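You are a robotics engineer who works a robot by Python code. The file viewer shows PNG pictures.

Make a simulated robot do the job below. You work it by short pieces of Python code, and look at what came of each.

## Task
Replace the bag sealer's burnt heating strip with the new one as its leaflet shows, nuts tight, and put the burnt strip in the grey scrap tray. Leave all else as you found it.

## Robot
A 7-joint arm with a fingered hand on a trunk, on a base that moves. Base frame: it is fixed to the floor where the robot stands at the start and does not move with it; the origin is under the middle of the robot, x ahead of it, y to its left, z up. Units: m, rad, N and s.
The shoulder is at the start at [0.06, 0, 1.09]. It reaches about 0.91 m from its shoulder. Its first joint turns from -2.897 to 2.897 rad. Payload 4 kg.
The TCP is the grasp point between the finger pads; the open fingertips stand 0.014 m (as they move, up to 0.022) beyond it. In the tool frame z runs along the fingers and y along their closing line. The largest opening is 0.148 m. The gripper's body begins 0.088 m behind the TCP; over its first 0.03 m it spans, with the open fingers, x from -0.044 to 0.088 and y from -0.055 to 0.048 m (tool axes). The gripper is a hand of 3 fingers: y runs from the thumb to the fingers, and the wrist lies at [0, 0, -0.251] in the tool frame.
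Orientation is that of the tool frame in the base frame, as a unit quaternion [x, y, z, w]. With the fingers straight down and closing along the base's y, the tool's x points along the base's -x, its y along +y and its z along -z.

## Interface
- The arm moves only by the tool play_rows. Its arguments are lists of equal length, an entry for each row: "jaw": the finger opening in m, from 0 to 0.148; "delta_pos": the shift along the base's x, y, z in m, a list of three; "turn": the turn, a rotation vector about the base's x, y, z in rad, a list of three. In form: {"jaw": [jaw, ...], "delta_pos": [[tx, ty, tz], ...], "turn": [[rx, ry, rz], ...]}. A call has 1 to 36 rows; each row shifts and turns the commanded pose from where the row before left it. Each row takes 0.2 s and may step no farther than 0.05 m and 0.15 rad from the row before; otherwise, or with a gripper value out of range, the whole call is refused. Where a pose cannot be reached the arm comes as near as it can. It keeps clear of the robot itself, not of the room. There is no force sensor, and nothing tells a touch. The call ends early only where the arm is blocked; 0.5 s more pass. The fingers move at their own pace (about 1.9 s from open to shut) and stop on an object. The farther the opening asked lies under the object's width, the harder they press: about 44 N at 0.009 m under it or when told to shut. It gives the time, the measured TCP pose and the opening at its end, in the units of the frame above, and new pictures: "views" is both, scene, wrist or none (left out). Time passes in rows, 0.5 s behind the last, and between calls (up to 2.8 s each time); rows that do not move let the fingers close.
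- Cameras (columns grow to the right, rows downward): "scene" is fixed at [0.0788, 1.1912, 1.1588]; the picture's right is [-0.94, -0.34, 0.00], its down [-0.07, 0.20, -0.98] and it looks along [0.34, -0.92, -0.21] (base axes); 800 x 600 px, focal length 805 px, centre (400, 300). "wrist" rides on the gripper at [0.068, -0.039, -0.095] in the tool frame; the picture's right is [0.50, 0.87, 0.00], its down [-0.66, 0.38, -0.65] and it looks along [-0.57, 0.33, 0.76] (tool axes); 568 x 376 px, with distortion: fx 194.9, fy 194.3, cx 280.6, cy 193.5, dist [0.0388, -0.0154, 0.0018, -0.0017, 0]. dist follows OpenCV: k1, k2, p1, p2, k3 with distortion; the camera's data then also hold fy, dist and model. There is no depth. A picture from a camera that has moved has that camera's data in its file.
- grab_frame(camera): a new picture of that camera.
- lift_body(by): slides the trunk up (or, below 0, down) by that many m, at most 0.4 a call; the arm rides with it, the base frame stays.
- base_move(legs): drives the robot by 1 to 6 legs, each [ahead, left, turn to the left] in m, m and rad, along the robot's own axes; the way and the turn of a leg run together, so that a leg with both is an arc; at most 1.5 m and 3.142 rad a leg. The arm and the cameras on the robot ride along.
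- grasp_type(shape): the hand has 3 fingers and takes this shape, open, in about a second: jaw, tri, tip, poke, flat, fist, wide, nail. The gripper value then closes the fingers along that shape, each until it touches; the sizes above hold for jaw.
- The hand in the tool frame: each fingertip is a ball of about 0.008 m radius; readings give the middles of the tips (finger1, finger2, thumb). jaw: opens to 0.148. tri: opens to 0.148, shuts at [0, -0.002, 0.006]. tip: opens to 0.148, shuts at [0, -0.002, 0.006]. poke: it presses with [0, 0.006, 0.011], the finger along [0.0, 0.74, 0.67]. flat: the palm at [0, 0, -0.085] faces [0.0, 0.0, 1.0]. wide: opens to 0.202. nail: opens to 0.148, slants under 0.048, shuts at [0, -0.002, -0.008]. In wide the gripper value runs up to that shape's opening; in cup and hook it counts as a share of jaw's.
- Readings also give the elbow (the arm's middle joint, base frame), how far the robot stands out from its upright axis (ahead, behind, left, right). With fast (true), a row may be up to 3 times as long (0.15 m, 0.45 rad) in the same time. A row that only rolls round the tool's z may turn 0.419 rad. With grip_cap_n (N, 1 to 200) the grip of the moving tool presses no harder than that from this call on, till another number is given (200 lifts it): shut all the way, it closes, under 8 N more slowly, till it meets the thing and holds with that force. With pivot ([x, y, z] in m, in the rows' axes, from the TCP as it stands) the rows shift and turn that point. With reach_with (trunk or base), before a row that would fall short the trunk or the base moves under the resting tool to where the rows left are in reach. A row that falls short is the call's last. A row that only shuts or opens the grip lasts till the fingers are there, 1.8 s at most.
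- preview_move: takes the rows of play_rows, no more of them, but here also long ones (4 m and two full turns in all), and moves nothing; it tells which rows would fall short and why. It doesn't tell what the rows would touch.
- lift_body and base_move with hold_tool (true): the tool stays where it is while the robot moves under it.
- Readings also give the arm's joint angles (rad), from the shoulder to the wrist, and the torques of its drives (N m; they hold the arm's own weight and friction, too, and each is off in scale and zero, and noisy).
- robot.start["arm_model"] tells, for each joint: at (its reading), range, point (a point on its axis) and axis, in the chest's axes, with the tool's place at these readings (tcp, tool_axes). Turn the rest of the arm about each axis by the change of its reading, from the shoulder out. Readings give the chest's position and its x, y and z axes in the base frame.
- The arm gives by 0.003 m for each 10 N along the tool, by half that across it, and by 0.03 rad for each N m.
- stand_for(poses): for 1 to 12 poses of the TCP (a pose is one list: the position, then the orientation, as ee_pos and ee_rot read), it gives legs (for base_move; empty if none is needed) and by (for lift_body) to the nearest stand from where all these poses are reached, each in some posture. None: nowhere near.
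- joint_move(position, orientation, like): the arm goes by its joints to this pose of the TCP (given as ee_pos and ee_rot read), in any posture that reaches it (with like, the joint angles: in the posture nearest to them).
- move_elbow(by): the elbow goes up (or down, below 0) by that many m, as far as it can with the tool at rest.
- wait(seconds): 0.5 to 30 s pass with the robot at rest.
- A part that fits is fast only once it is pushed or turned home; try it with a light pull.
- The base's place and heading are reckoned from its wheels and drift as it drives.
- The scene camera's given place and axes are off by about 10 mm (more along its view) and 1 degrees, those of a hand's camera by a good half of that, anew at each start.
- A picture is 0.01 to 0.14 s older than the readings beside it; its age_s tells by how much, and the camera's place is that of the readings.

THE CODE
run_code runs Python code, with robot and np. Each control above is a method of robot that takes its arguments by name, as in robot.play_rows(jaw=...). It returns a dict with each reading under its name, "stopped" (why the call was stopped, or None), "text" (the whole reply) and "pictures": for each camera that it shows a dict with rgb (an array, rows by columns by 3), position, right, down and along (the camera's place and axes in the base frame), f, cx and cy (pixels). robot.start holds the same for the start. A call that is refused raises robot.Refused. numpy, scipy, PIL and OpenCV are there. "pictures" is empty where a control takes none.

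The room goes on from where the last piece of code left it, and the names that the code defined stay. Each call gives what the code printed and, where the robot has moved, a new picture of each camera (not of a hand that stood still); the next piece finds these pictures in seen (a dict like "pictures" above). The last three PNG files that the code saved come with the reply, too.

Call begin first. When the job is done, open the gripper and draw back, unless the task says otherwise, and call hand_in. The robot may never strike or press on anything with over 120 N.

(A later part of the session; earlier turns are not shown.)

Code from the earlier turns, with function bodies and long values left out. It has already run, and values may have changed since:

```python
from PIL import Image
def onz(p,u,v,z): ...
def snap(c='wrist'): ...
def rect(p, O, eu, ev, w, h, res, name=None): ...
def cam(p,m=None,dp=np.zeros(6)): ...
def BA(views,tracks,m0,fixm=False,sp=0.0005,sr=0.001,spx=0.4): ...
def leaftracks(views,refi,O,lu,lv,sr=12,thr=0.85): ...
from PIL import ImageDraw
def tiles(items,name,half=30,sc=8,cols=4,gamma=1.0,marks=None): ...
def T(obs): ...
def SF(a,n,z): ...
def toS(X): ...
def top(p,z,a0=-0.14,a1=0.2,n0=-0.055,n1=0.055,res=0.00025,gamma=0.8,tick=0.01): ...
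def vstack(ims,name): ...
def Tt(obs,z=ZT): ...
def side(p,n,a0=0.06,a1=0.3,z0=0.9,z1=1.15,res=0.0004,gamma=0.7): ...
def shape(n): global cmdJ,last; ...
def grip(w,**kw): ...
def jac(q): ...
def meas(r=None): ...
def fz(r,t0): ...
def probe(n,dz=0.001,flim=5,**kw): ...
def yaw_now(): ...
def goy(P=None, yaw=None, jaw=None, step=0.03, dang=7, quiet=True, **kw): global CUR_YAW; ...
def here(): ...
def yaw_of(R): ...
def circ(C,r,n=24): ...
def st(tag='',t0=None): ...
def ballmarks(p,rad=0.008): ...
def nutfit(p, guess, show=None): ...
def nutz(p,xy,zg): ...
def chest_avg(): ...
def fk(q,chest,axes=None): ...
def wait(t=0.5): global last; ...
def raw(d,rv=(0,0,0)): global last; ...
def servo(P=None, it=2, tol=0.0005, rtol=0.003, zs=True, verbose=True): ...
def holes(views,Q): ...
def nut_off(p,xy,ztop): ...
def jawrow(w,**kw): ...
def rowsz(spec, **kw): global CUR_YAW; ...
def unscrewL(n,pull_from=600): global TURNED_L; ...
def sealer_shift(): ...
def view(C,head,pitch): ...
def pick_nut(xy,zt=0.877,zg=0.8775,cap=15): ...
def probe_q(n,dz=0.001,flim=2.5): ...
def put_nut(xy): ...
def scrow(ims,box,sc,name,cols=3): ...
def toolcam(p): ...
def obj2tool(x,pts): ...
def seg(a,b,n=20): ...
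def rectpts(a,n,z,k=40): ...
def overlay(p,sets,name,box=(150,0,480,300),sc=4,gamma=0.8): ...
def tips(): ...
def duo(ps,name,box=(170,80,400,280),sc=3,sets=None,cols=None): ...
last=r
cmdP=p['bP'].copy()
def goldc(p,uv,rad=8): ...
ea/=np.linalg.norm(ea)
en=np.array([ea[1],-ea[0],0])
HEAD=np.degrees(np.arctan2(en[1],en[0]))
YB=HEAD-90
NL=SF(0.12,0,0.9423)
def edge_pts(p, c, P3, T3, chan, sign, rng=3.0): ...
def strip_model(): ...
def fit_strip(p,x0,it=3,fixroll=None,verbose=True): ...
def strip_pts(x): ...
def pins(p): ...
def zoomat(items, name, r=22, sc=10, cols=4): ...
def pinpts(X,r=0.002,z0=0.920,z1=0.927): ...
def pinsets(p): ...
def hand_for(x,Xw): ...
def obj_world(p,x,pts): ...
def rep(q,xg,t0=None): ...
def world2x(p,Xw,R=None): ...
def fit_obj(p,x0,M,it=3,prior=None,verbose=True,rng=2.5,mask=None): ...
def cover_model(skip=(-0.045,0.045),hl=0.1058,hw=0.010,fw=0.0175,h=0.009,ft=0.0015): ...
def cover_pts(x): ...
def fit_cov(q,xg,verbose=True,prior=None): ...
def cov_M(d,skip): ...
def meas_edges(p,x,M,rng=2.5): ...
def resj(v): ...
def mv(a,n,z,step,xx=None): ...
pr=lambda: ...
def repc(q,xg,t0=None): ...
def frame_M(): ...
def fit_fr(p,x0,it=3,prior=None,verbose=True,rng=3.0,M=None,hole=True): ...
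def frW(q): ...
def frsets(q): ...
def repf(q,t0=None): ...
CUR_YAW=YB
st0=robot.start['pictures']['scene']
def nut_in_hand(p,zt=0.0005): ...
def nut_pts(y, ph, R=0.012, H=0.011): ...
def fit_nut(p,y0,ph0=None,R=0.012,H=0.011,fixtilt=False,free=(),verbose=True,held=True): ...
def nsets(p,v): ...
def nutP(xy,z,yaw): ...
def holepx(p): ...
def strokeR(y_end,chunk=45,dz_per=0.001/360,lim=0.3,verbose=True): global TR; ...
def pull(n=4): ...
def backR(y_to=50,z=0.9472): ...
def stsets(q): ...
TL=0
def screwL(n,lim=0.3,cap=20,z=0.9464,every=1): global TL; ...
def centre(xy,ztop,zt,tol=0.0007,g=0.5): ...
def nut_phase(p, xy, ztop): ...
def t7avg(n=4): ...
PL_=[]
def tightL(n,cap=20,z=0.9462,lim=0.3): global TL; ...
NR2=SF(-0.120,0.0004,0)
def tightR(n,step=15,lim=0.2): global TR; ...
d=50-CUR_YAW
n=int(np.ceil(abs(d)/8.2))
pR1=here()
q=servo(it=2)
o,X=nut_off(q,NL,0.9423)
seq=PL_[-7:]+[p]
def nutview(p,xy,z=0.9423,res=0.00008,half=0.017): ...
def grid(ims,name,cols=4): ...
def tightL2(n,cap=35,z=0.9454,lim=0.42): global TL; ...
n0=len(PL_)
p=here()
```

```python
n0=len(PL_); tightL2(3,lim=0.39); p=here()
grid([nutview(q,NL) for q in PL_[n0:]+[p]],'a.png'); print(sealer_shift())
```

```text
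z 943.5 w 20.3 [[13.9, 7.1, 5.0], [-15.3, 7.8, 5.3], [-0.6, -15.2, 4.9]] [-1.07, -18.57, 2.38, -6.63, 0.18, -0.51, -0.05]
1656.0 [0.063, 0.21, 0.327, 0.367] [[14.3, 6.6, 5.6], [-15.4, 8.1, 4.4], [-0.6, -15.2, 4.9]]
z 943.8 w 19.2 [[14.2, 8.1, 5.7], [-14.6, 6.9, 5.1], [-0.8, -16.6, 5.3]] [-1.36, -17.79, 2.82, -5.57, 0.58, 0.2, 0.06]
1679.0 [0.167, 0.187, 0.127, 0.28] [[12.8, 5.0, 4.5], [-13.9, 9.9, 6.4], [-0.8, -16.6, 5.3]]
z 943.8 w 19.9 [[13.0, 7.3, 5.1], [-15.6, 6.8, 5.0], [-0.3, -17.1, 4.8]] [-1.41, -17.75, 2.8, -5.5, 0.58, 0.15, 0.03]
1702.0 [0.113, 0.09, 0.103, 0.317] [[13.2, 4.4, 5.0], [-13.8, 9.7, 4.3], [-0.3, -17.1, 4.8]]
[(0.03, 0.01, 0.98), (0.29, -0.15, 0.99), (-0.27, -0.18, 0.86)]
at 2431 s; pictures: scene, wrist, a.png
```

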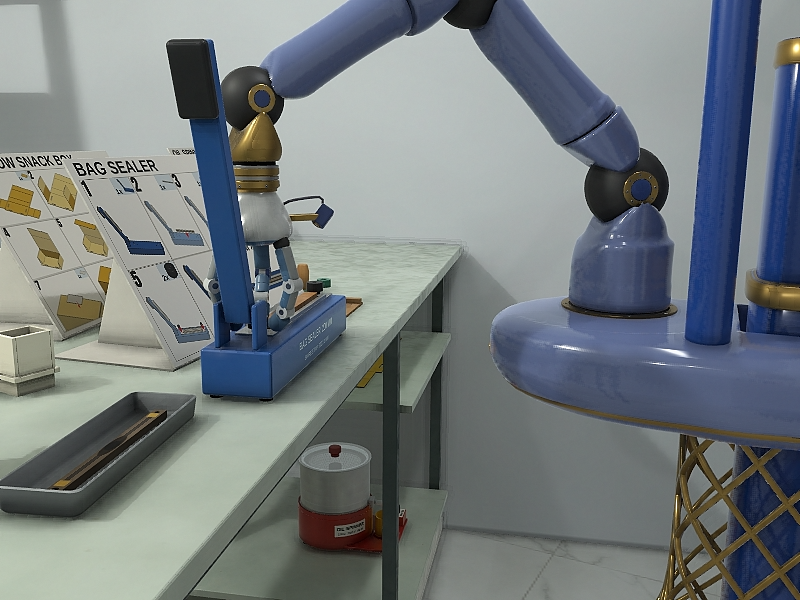

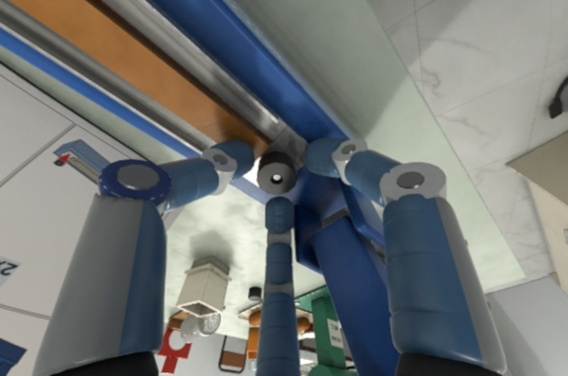

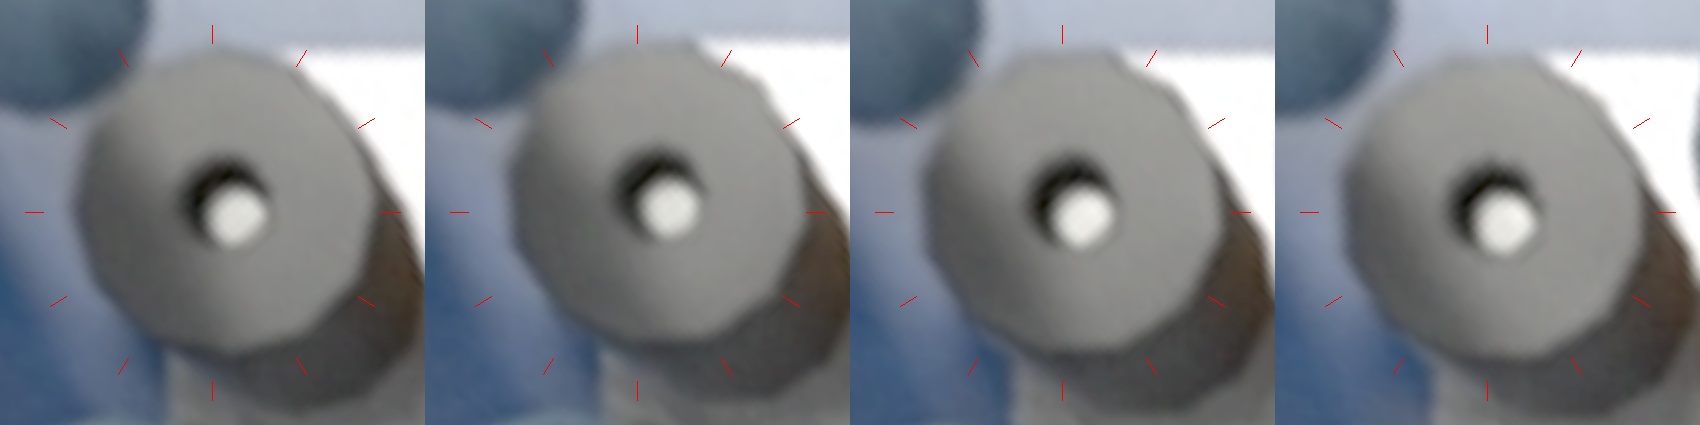

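```python
goy(yaw=HEAD); raw([0,0,0.001]); goy(np.r_[NL[:2],0.978],step=0.008); goy(SF(0.04,0,0.985),step=0.02)
goy(np.r_[NR2[:2],0.975],yaw=50,step=0.025); servo(it=1,verbose=False); goy(np.r_[NR2[:2],0.952],step=0.006); pR2=servo(it=1); print(nut_phase(pR2,NR2,0.9422),'was',nut_phase(pR1,NR2,0.9422))
goy(np.r_[NR2[:2],0.99],step=0.012)
goy(SF(0.05,0.008,0.995),yaw=YB,jaw=0.11,step=0.025); e1=here()
goy(SF(-0.06,0.008,0.995),step=0.025); e2=here()
vstack([top(q,0.924,-0.155,0.155,-0.04,0.04,res=0.00017,gamma=1.0) for q in (e1,e2)],'a.png')
goy(SF(-0.25,-0.10,1.05),step=0.03); s_=snap('scene')
scrow([st0,s_],(235,270,355,345),8,'b.png',cols=2); print(sealer_shift())
scrow([st0,s_],(0,140,480,520),2,'c.png',cols=2)
```

```text
servo res mm [-1.2 -0.   0.3] rot [-0.0023 -0.0027  0.0016]
(np.float64(19.44111529879384), 0.21045502778409556) was (np.float64(18.95452201026106), 0.20405241516217293)
[(0.01, 0.01, 1.0), (0.29, -0.15, 0.99), (-0.21, -0.17, 0.88)]
at 2451 s; pictures: scene, wrist, a.png, b.png, c.png
```

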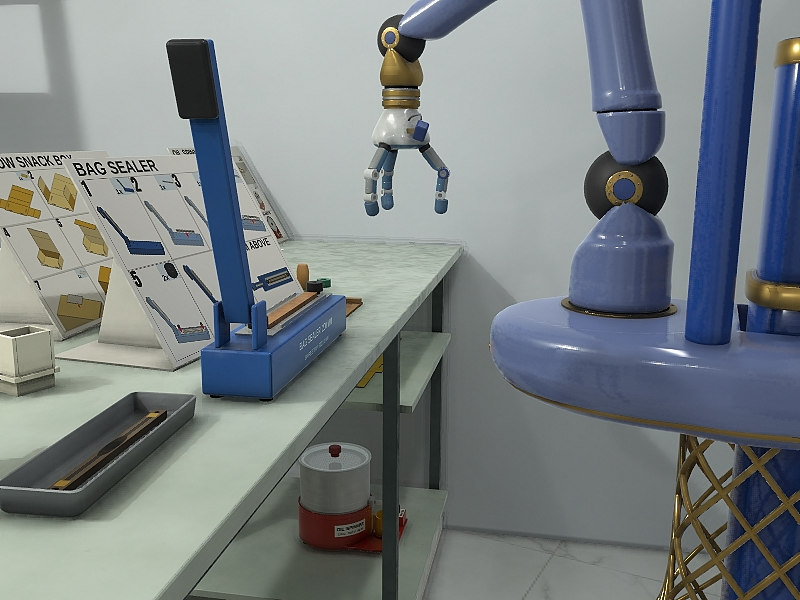

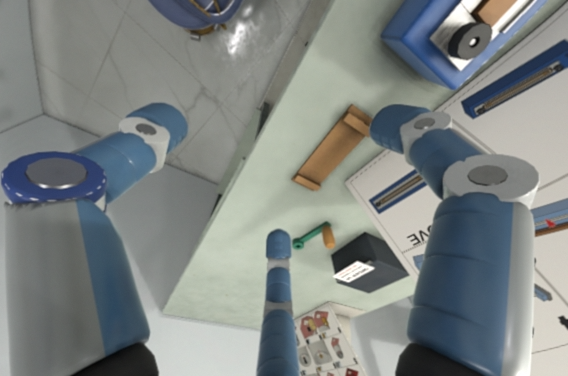

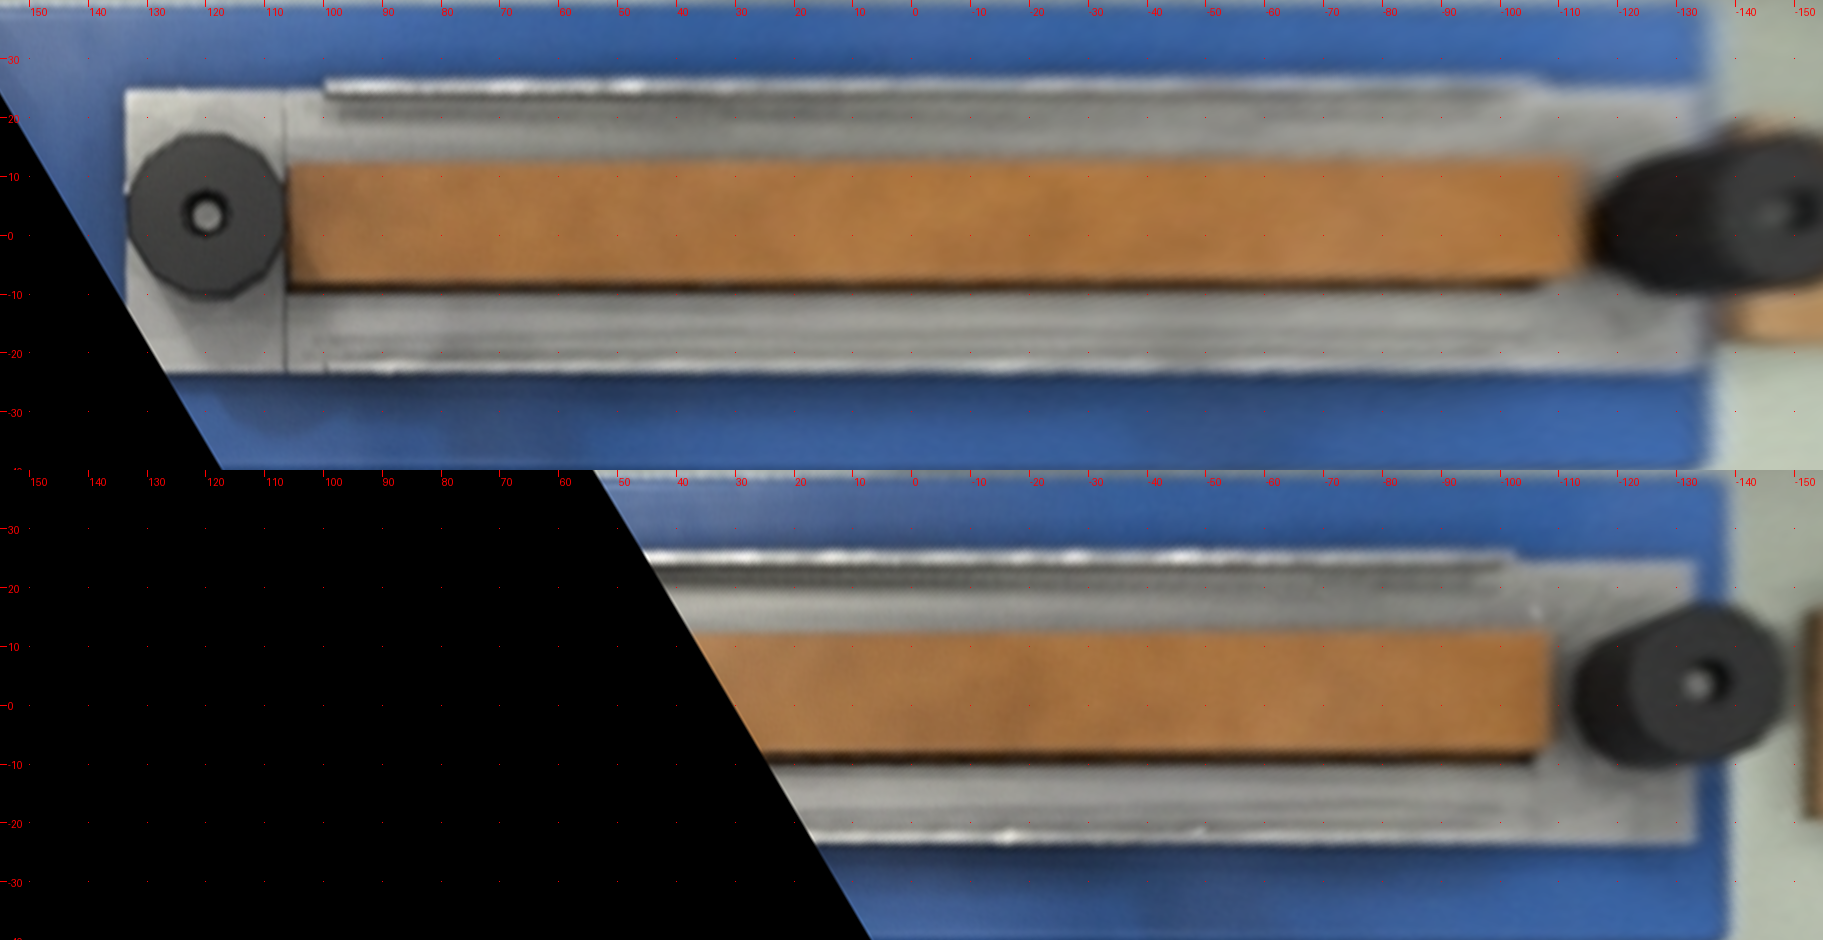

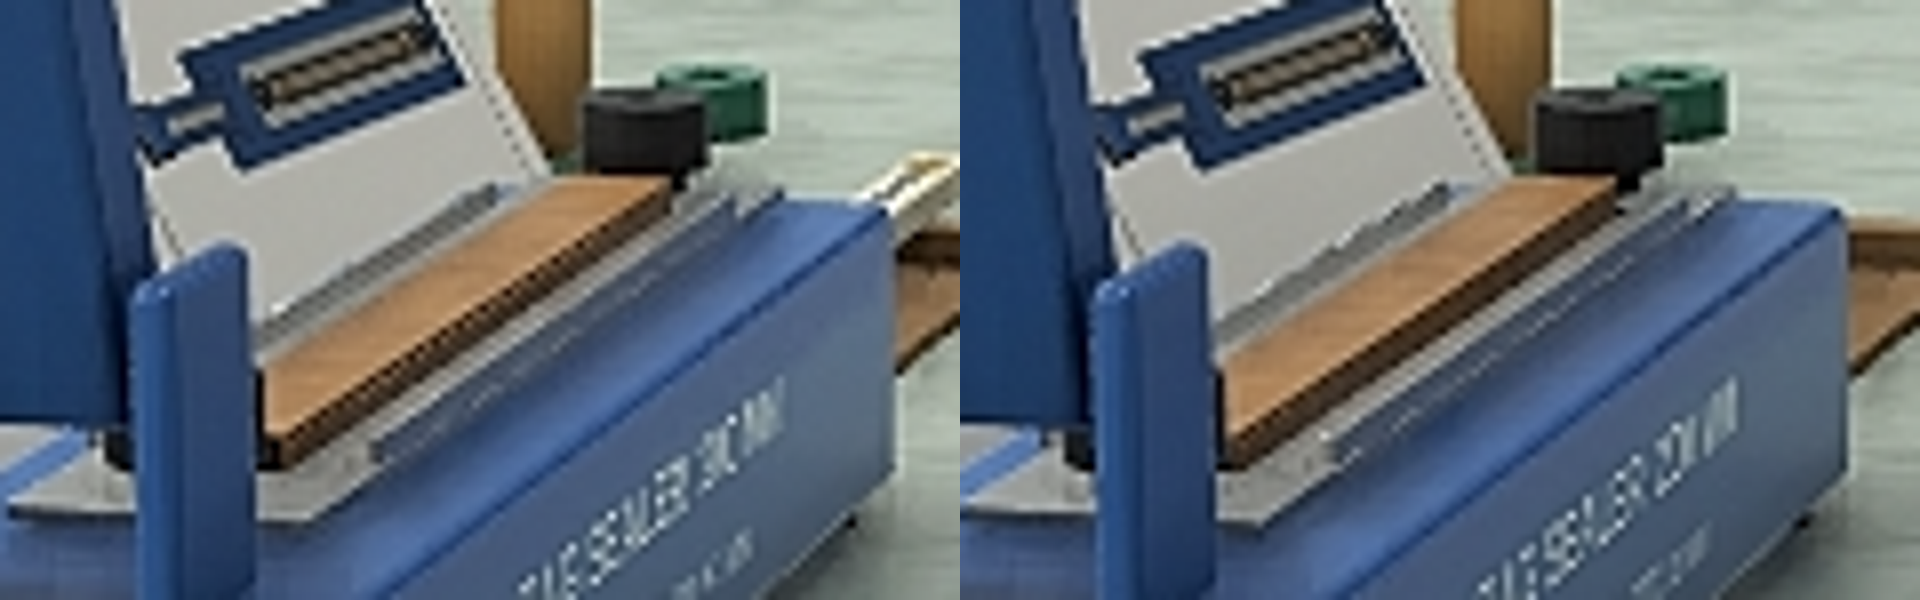

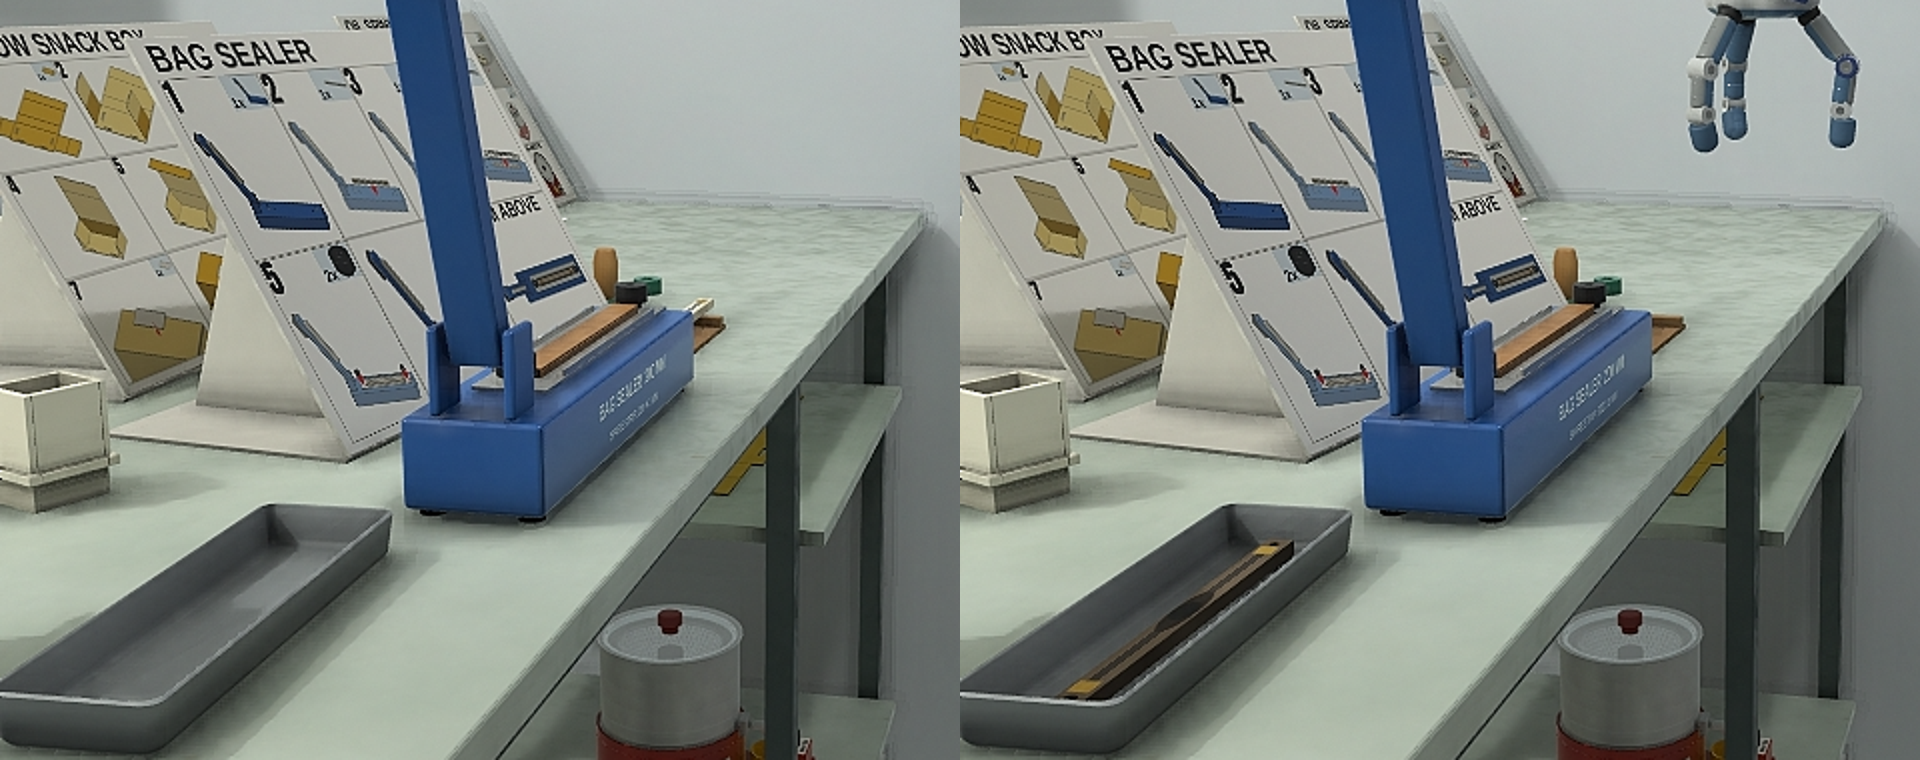

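```python
goy(SF(-0.25,-0.13,1.09),jaw=0.148,step=0.02); wait(2); st()
```

```text
yaw -79.4/-79.2 S [-246.9 -133.3 1091.8] d [-3.8  2.4  1.8] w 0.148 tau [-0.19, -7.12, 0.29, -5.88, -0.01, 0.1, 0.01]  tr [82.4, 81.6, 82.1] tz [6.7, 5.6, 5.2]
at 2454 s; pictures: scene, wrist
```

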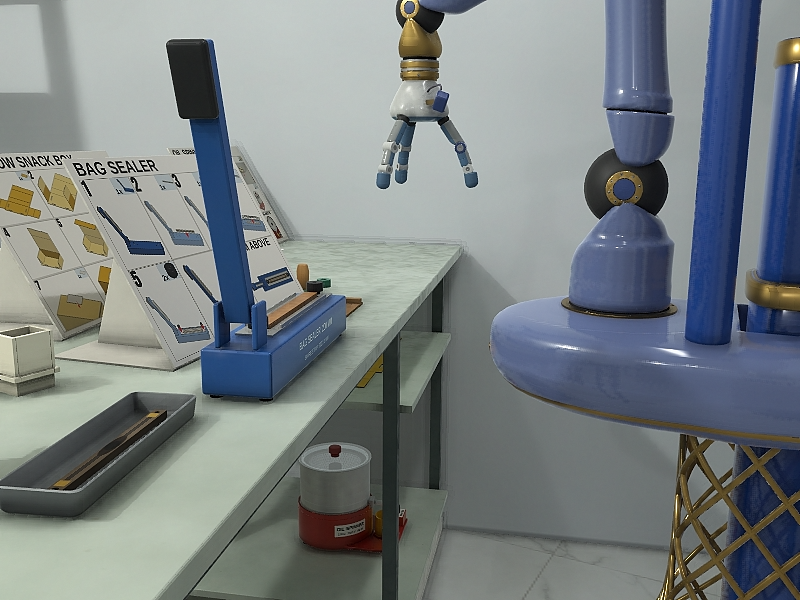

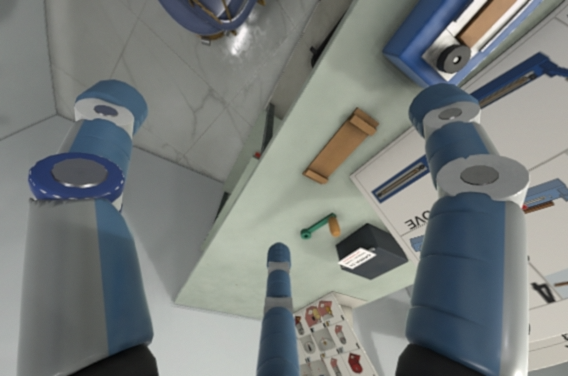

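Request:
hand_in()

```text
Handed in.
```

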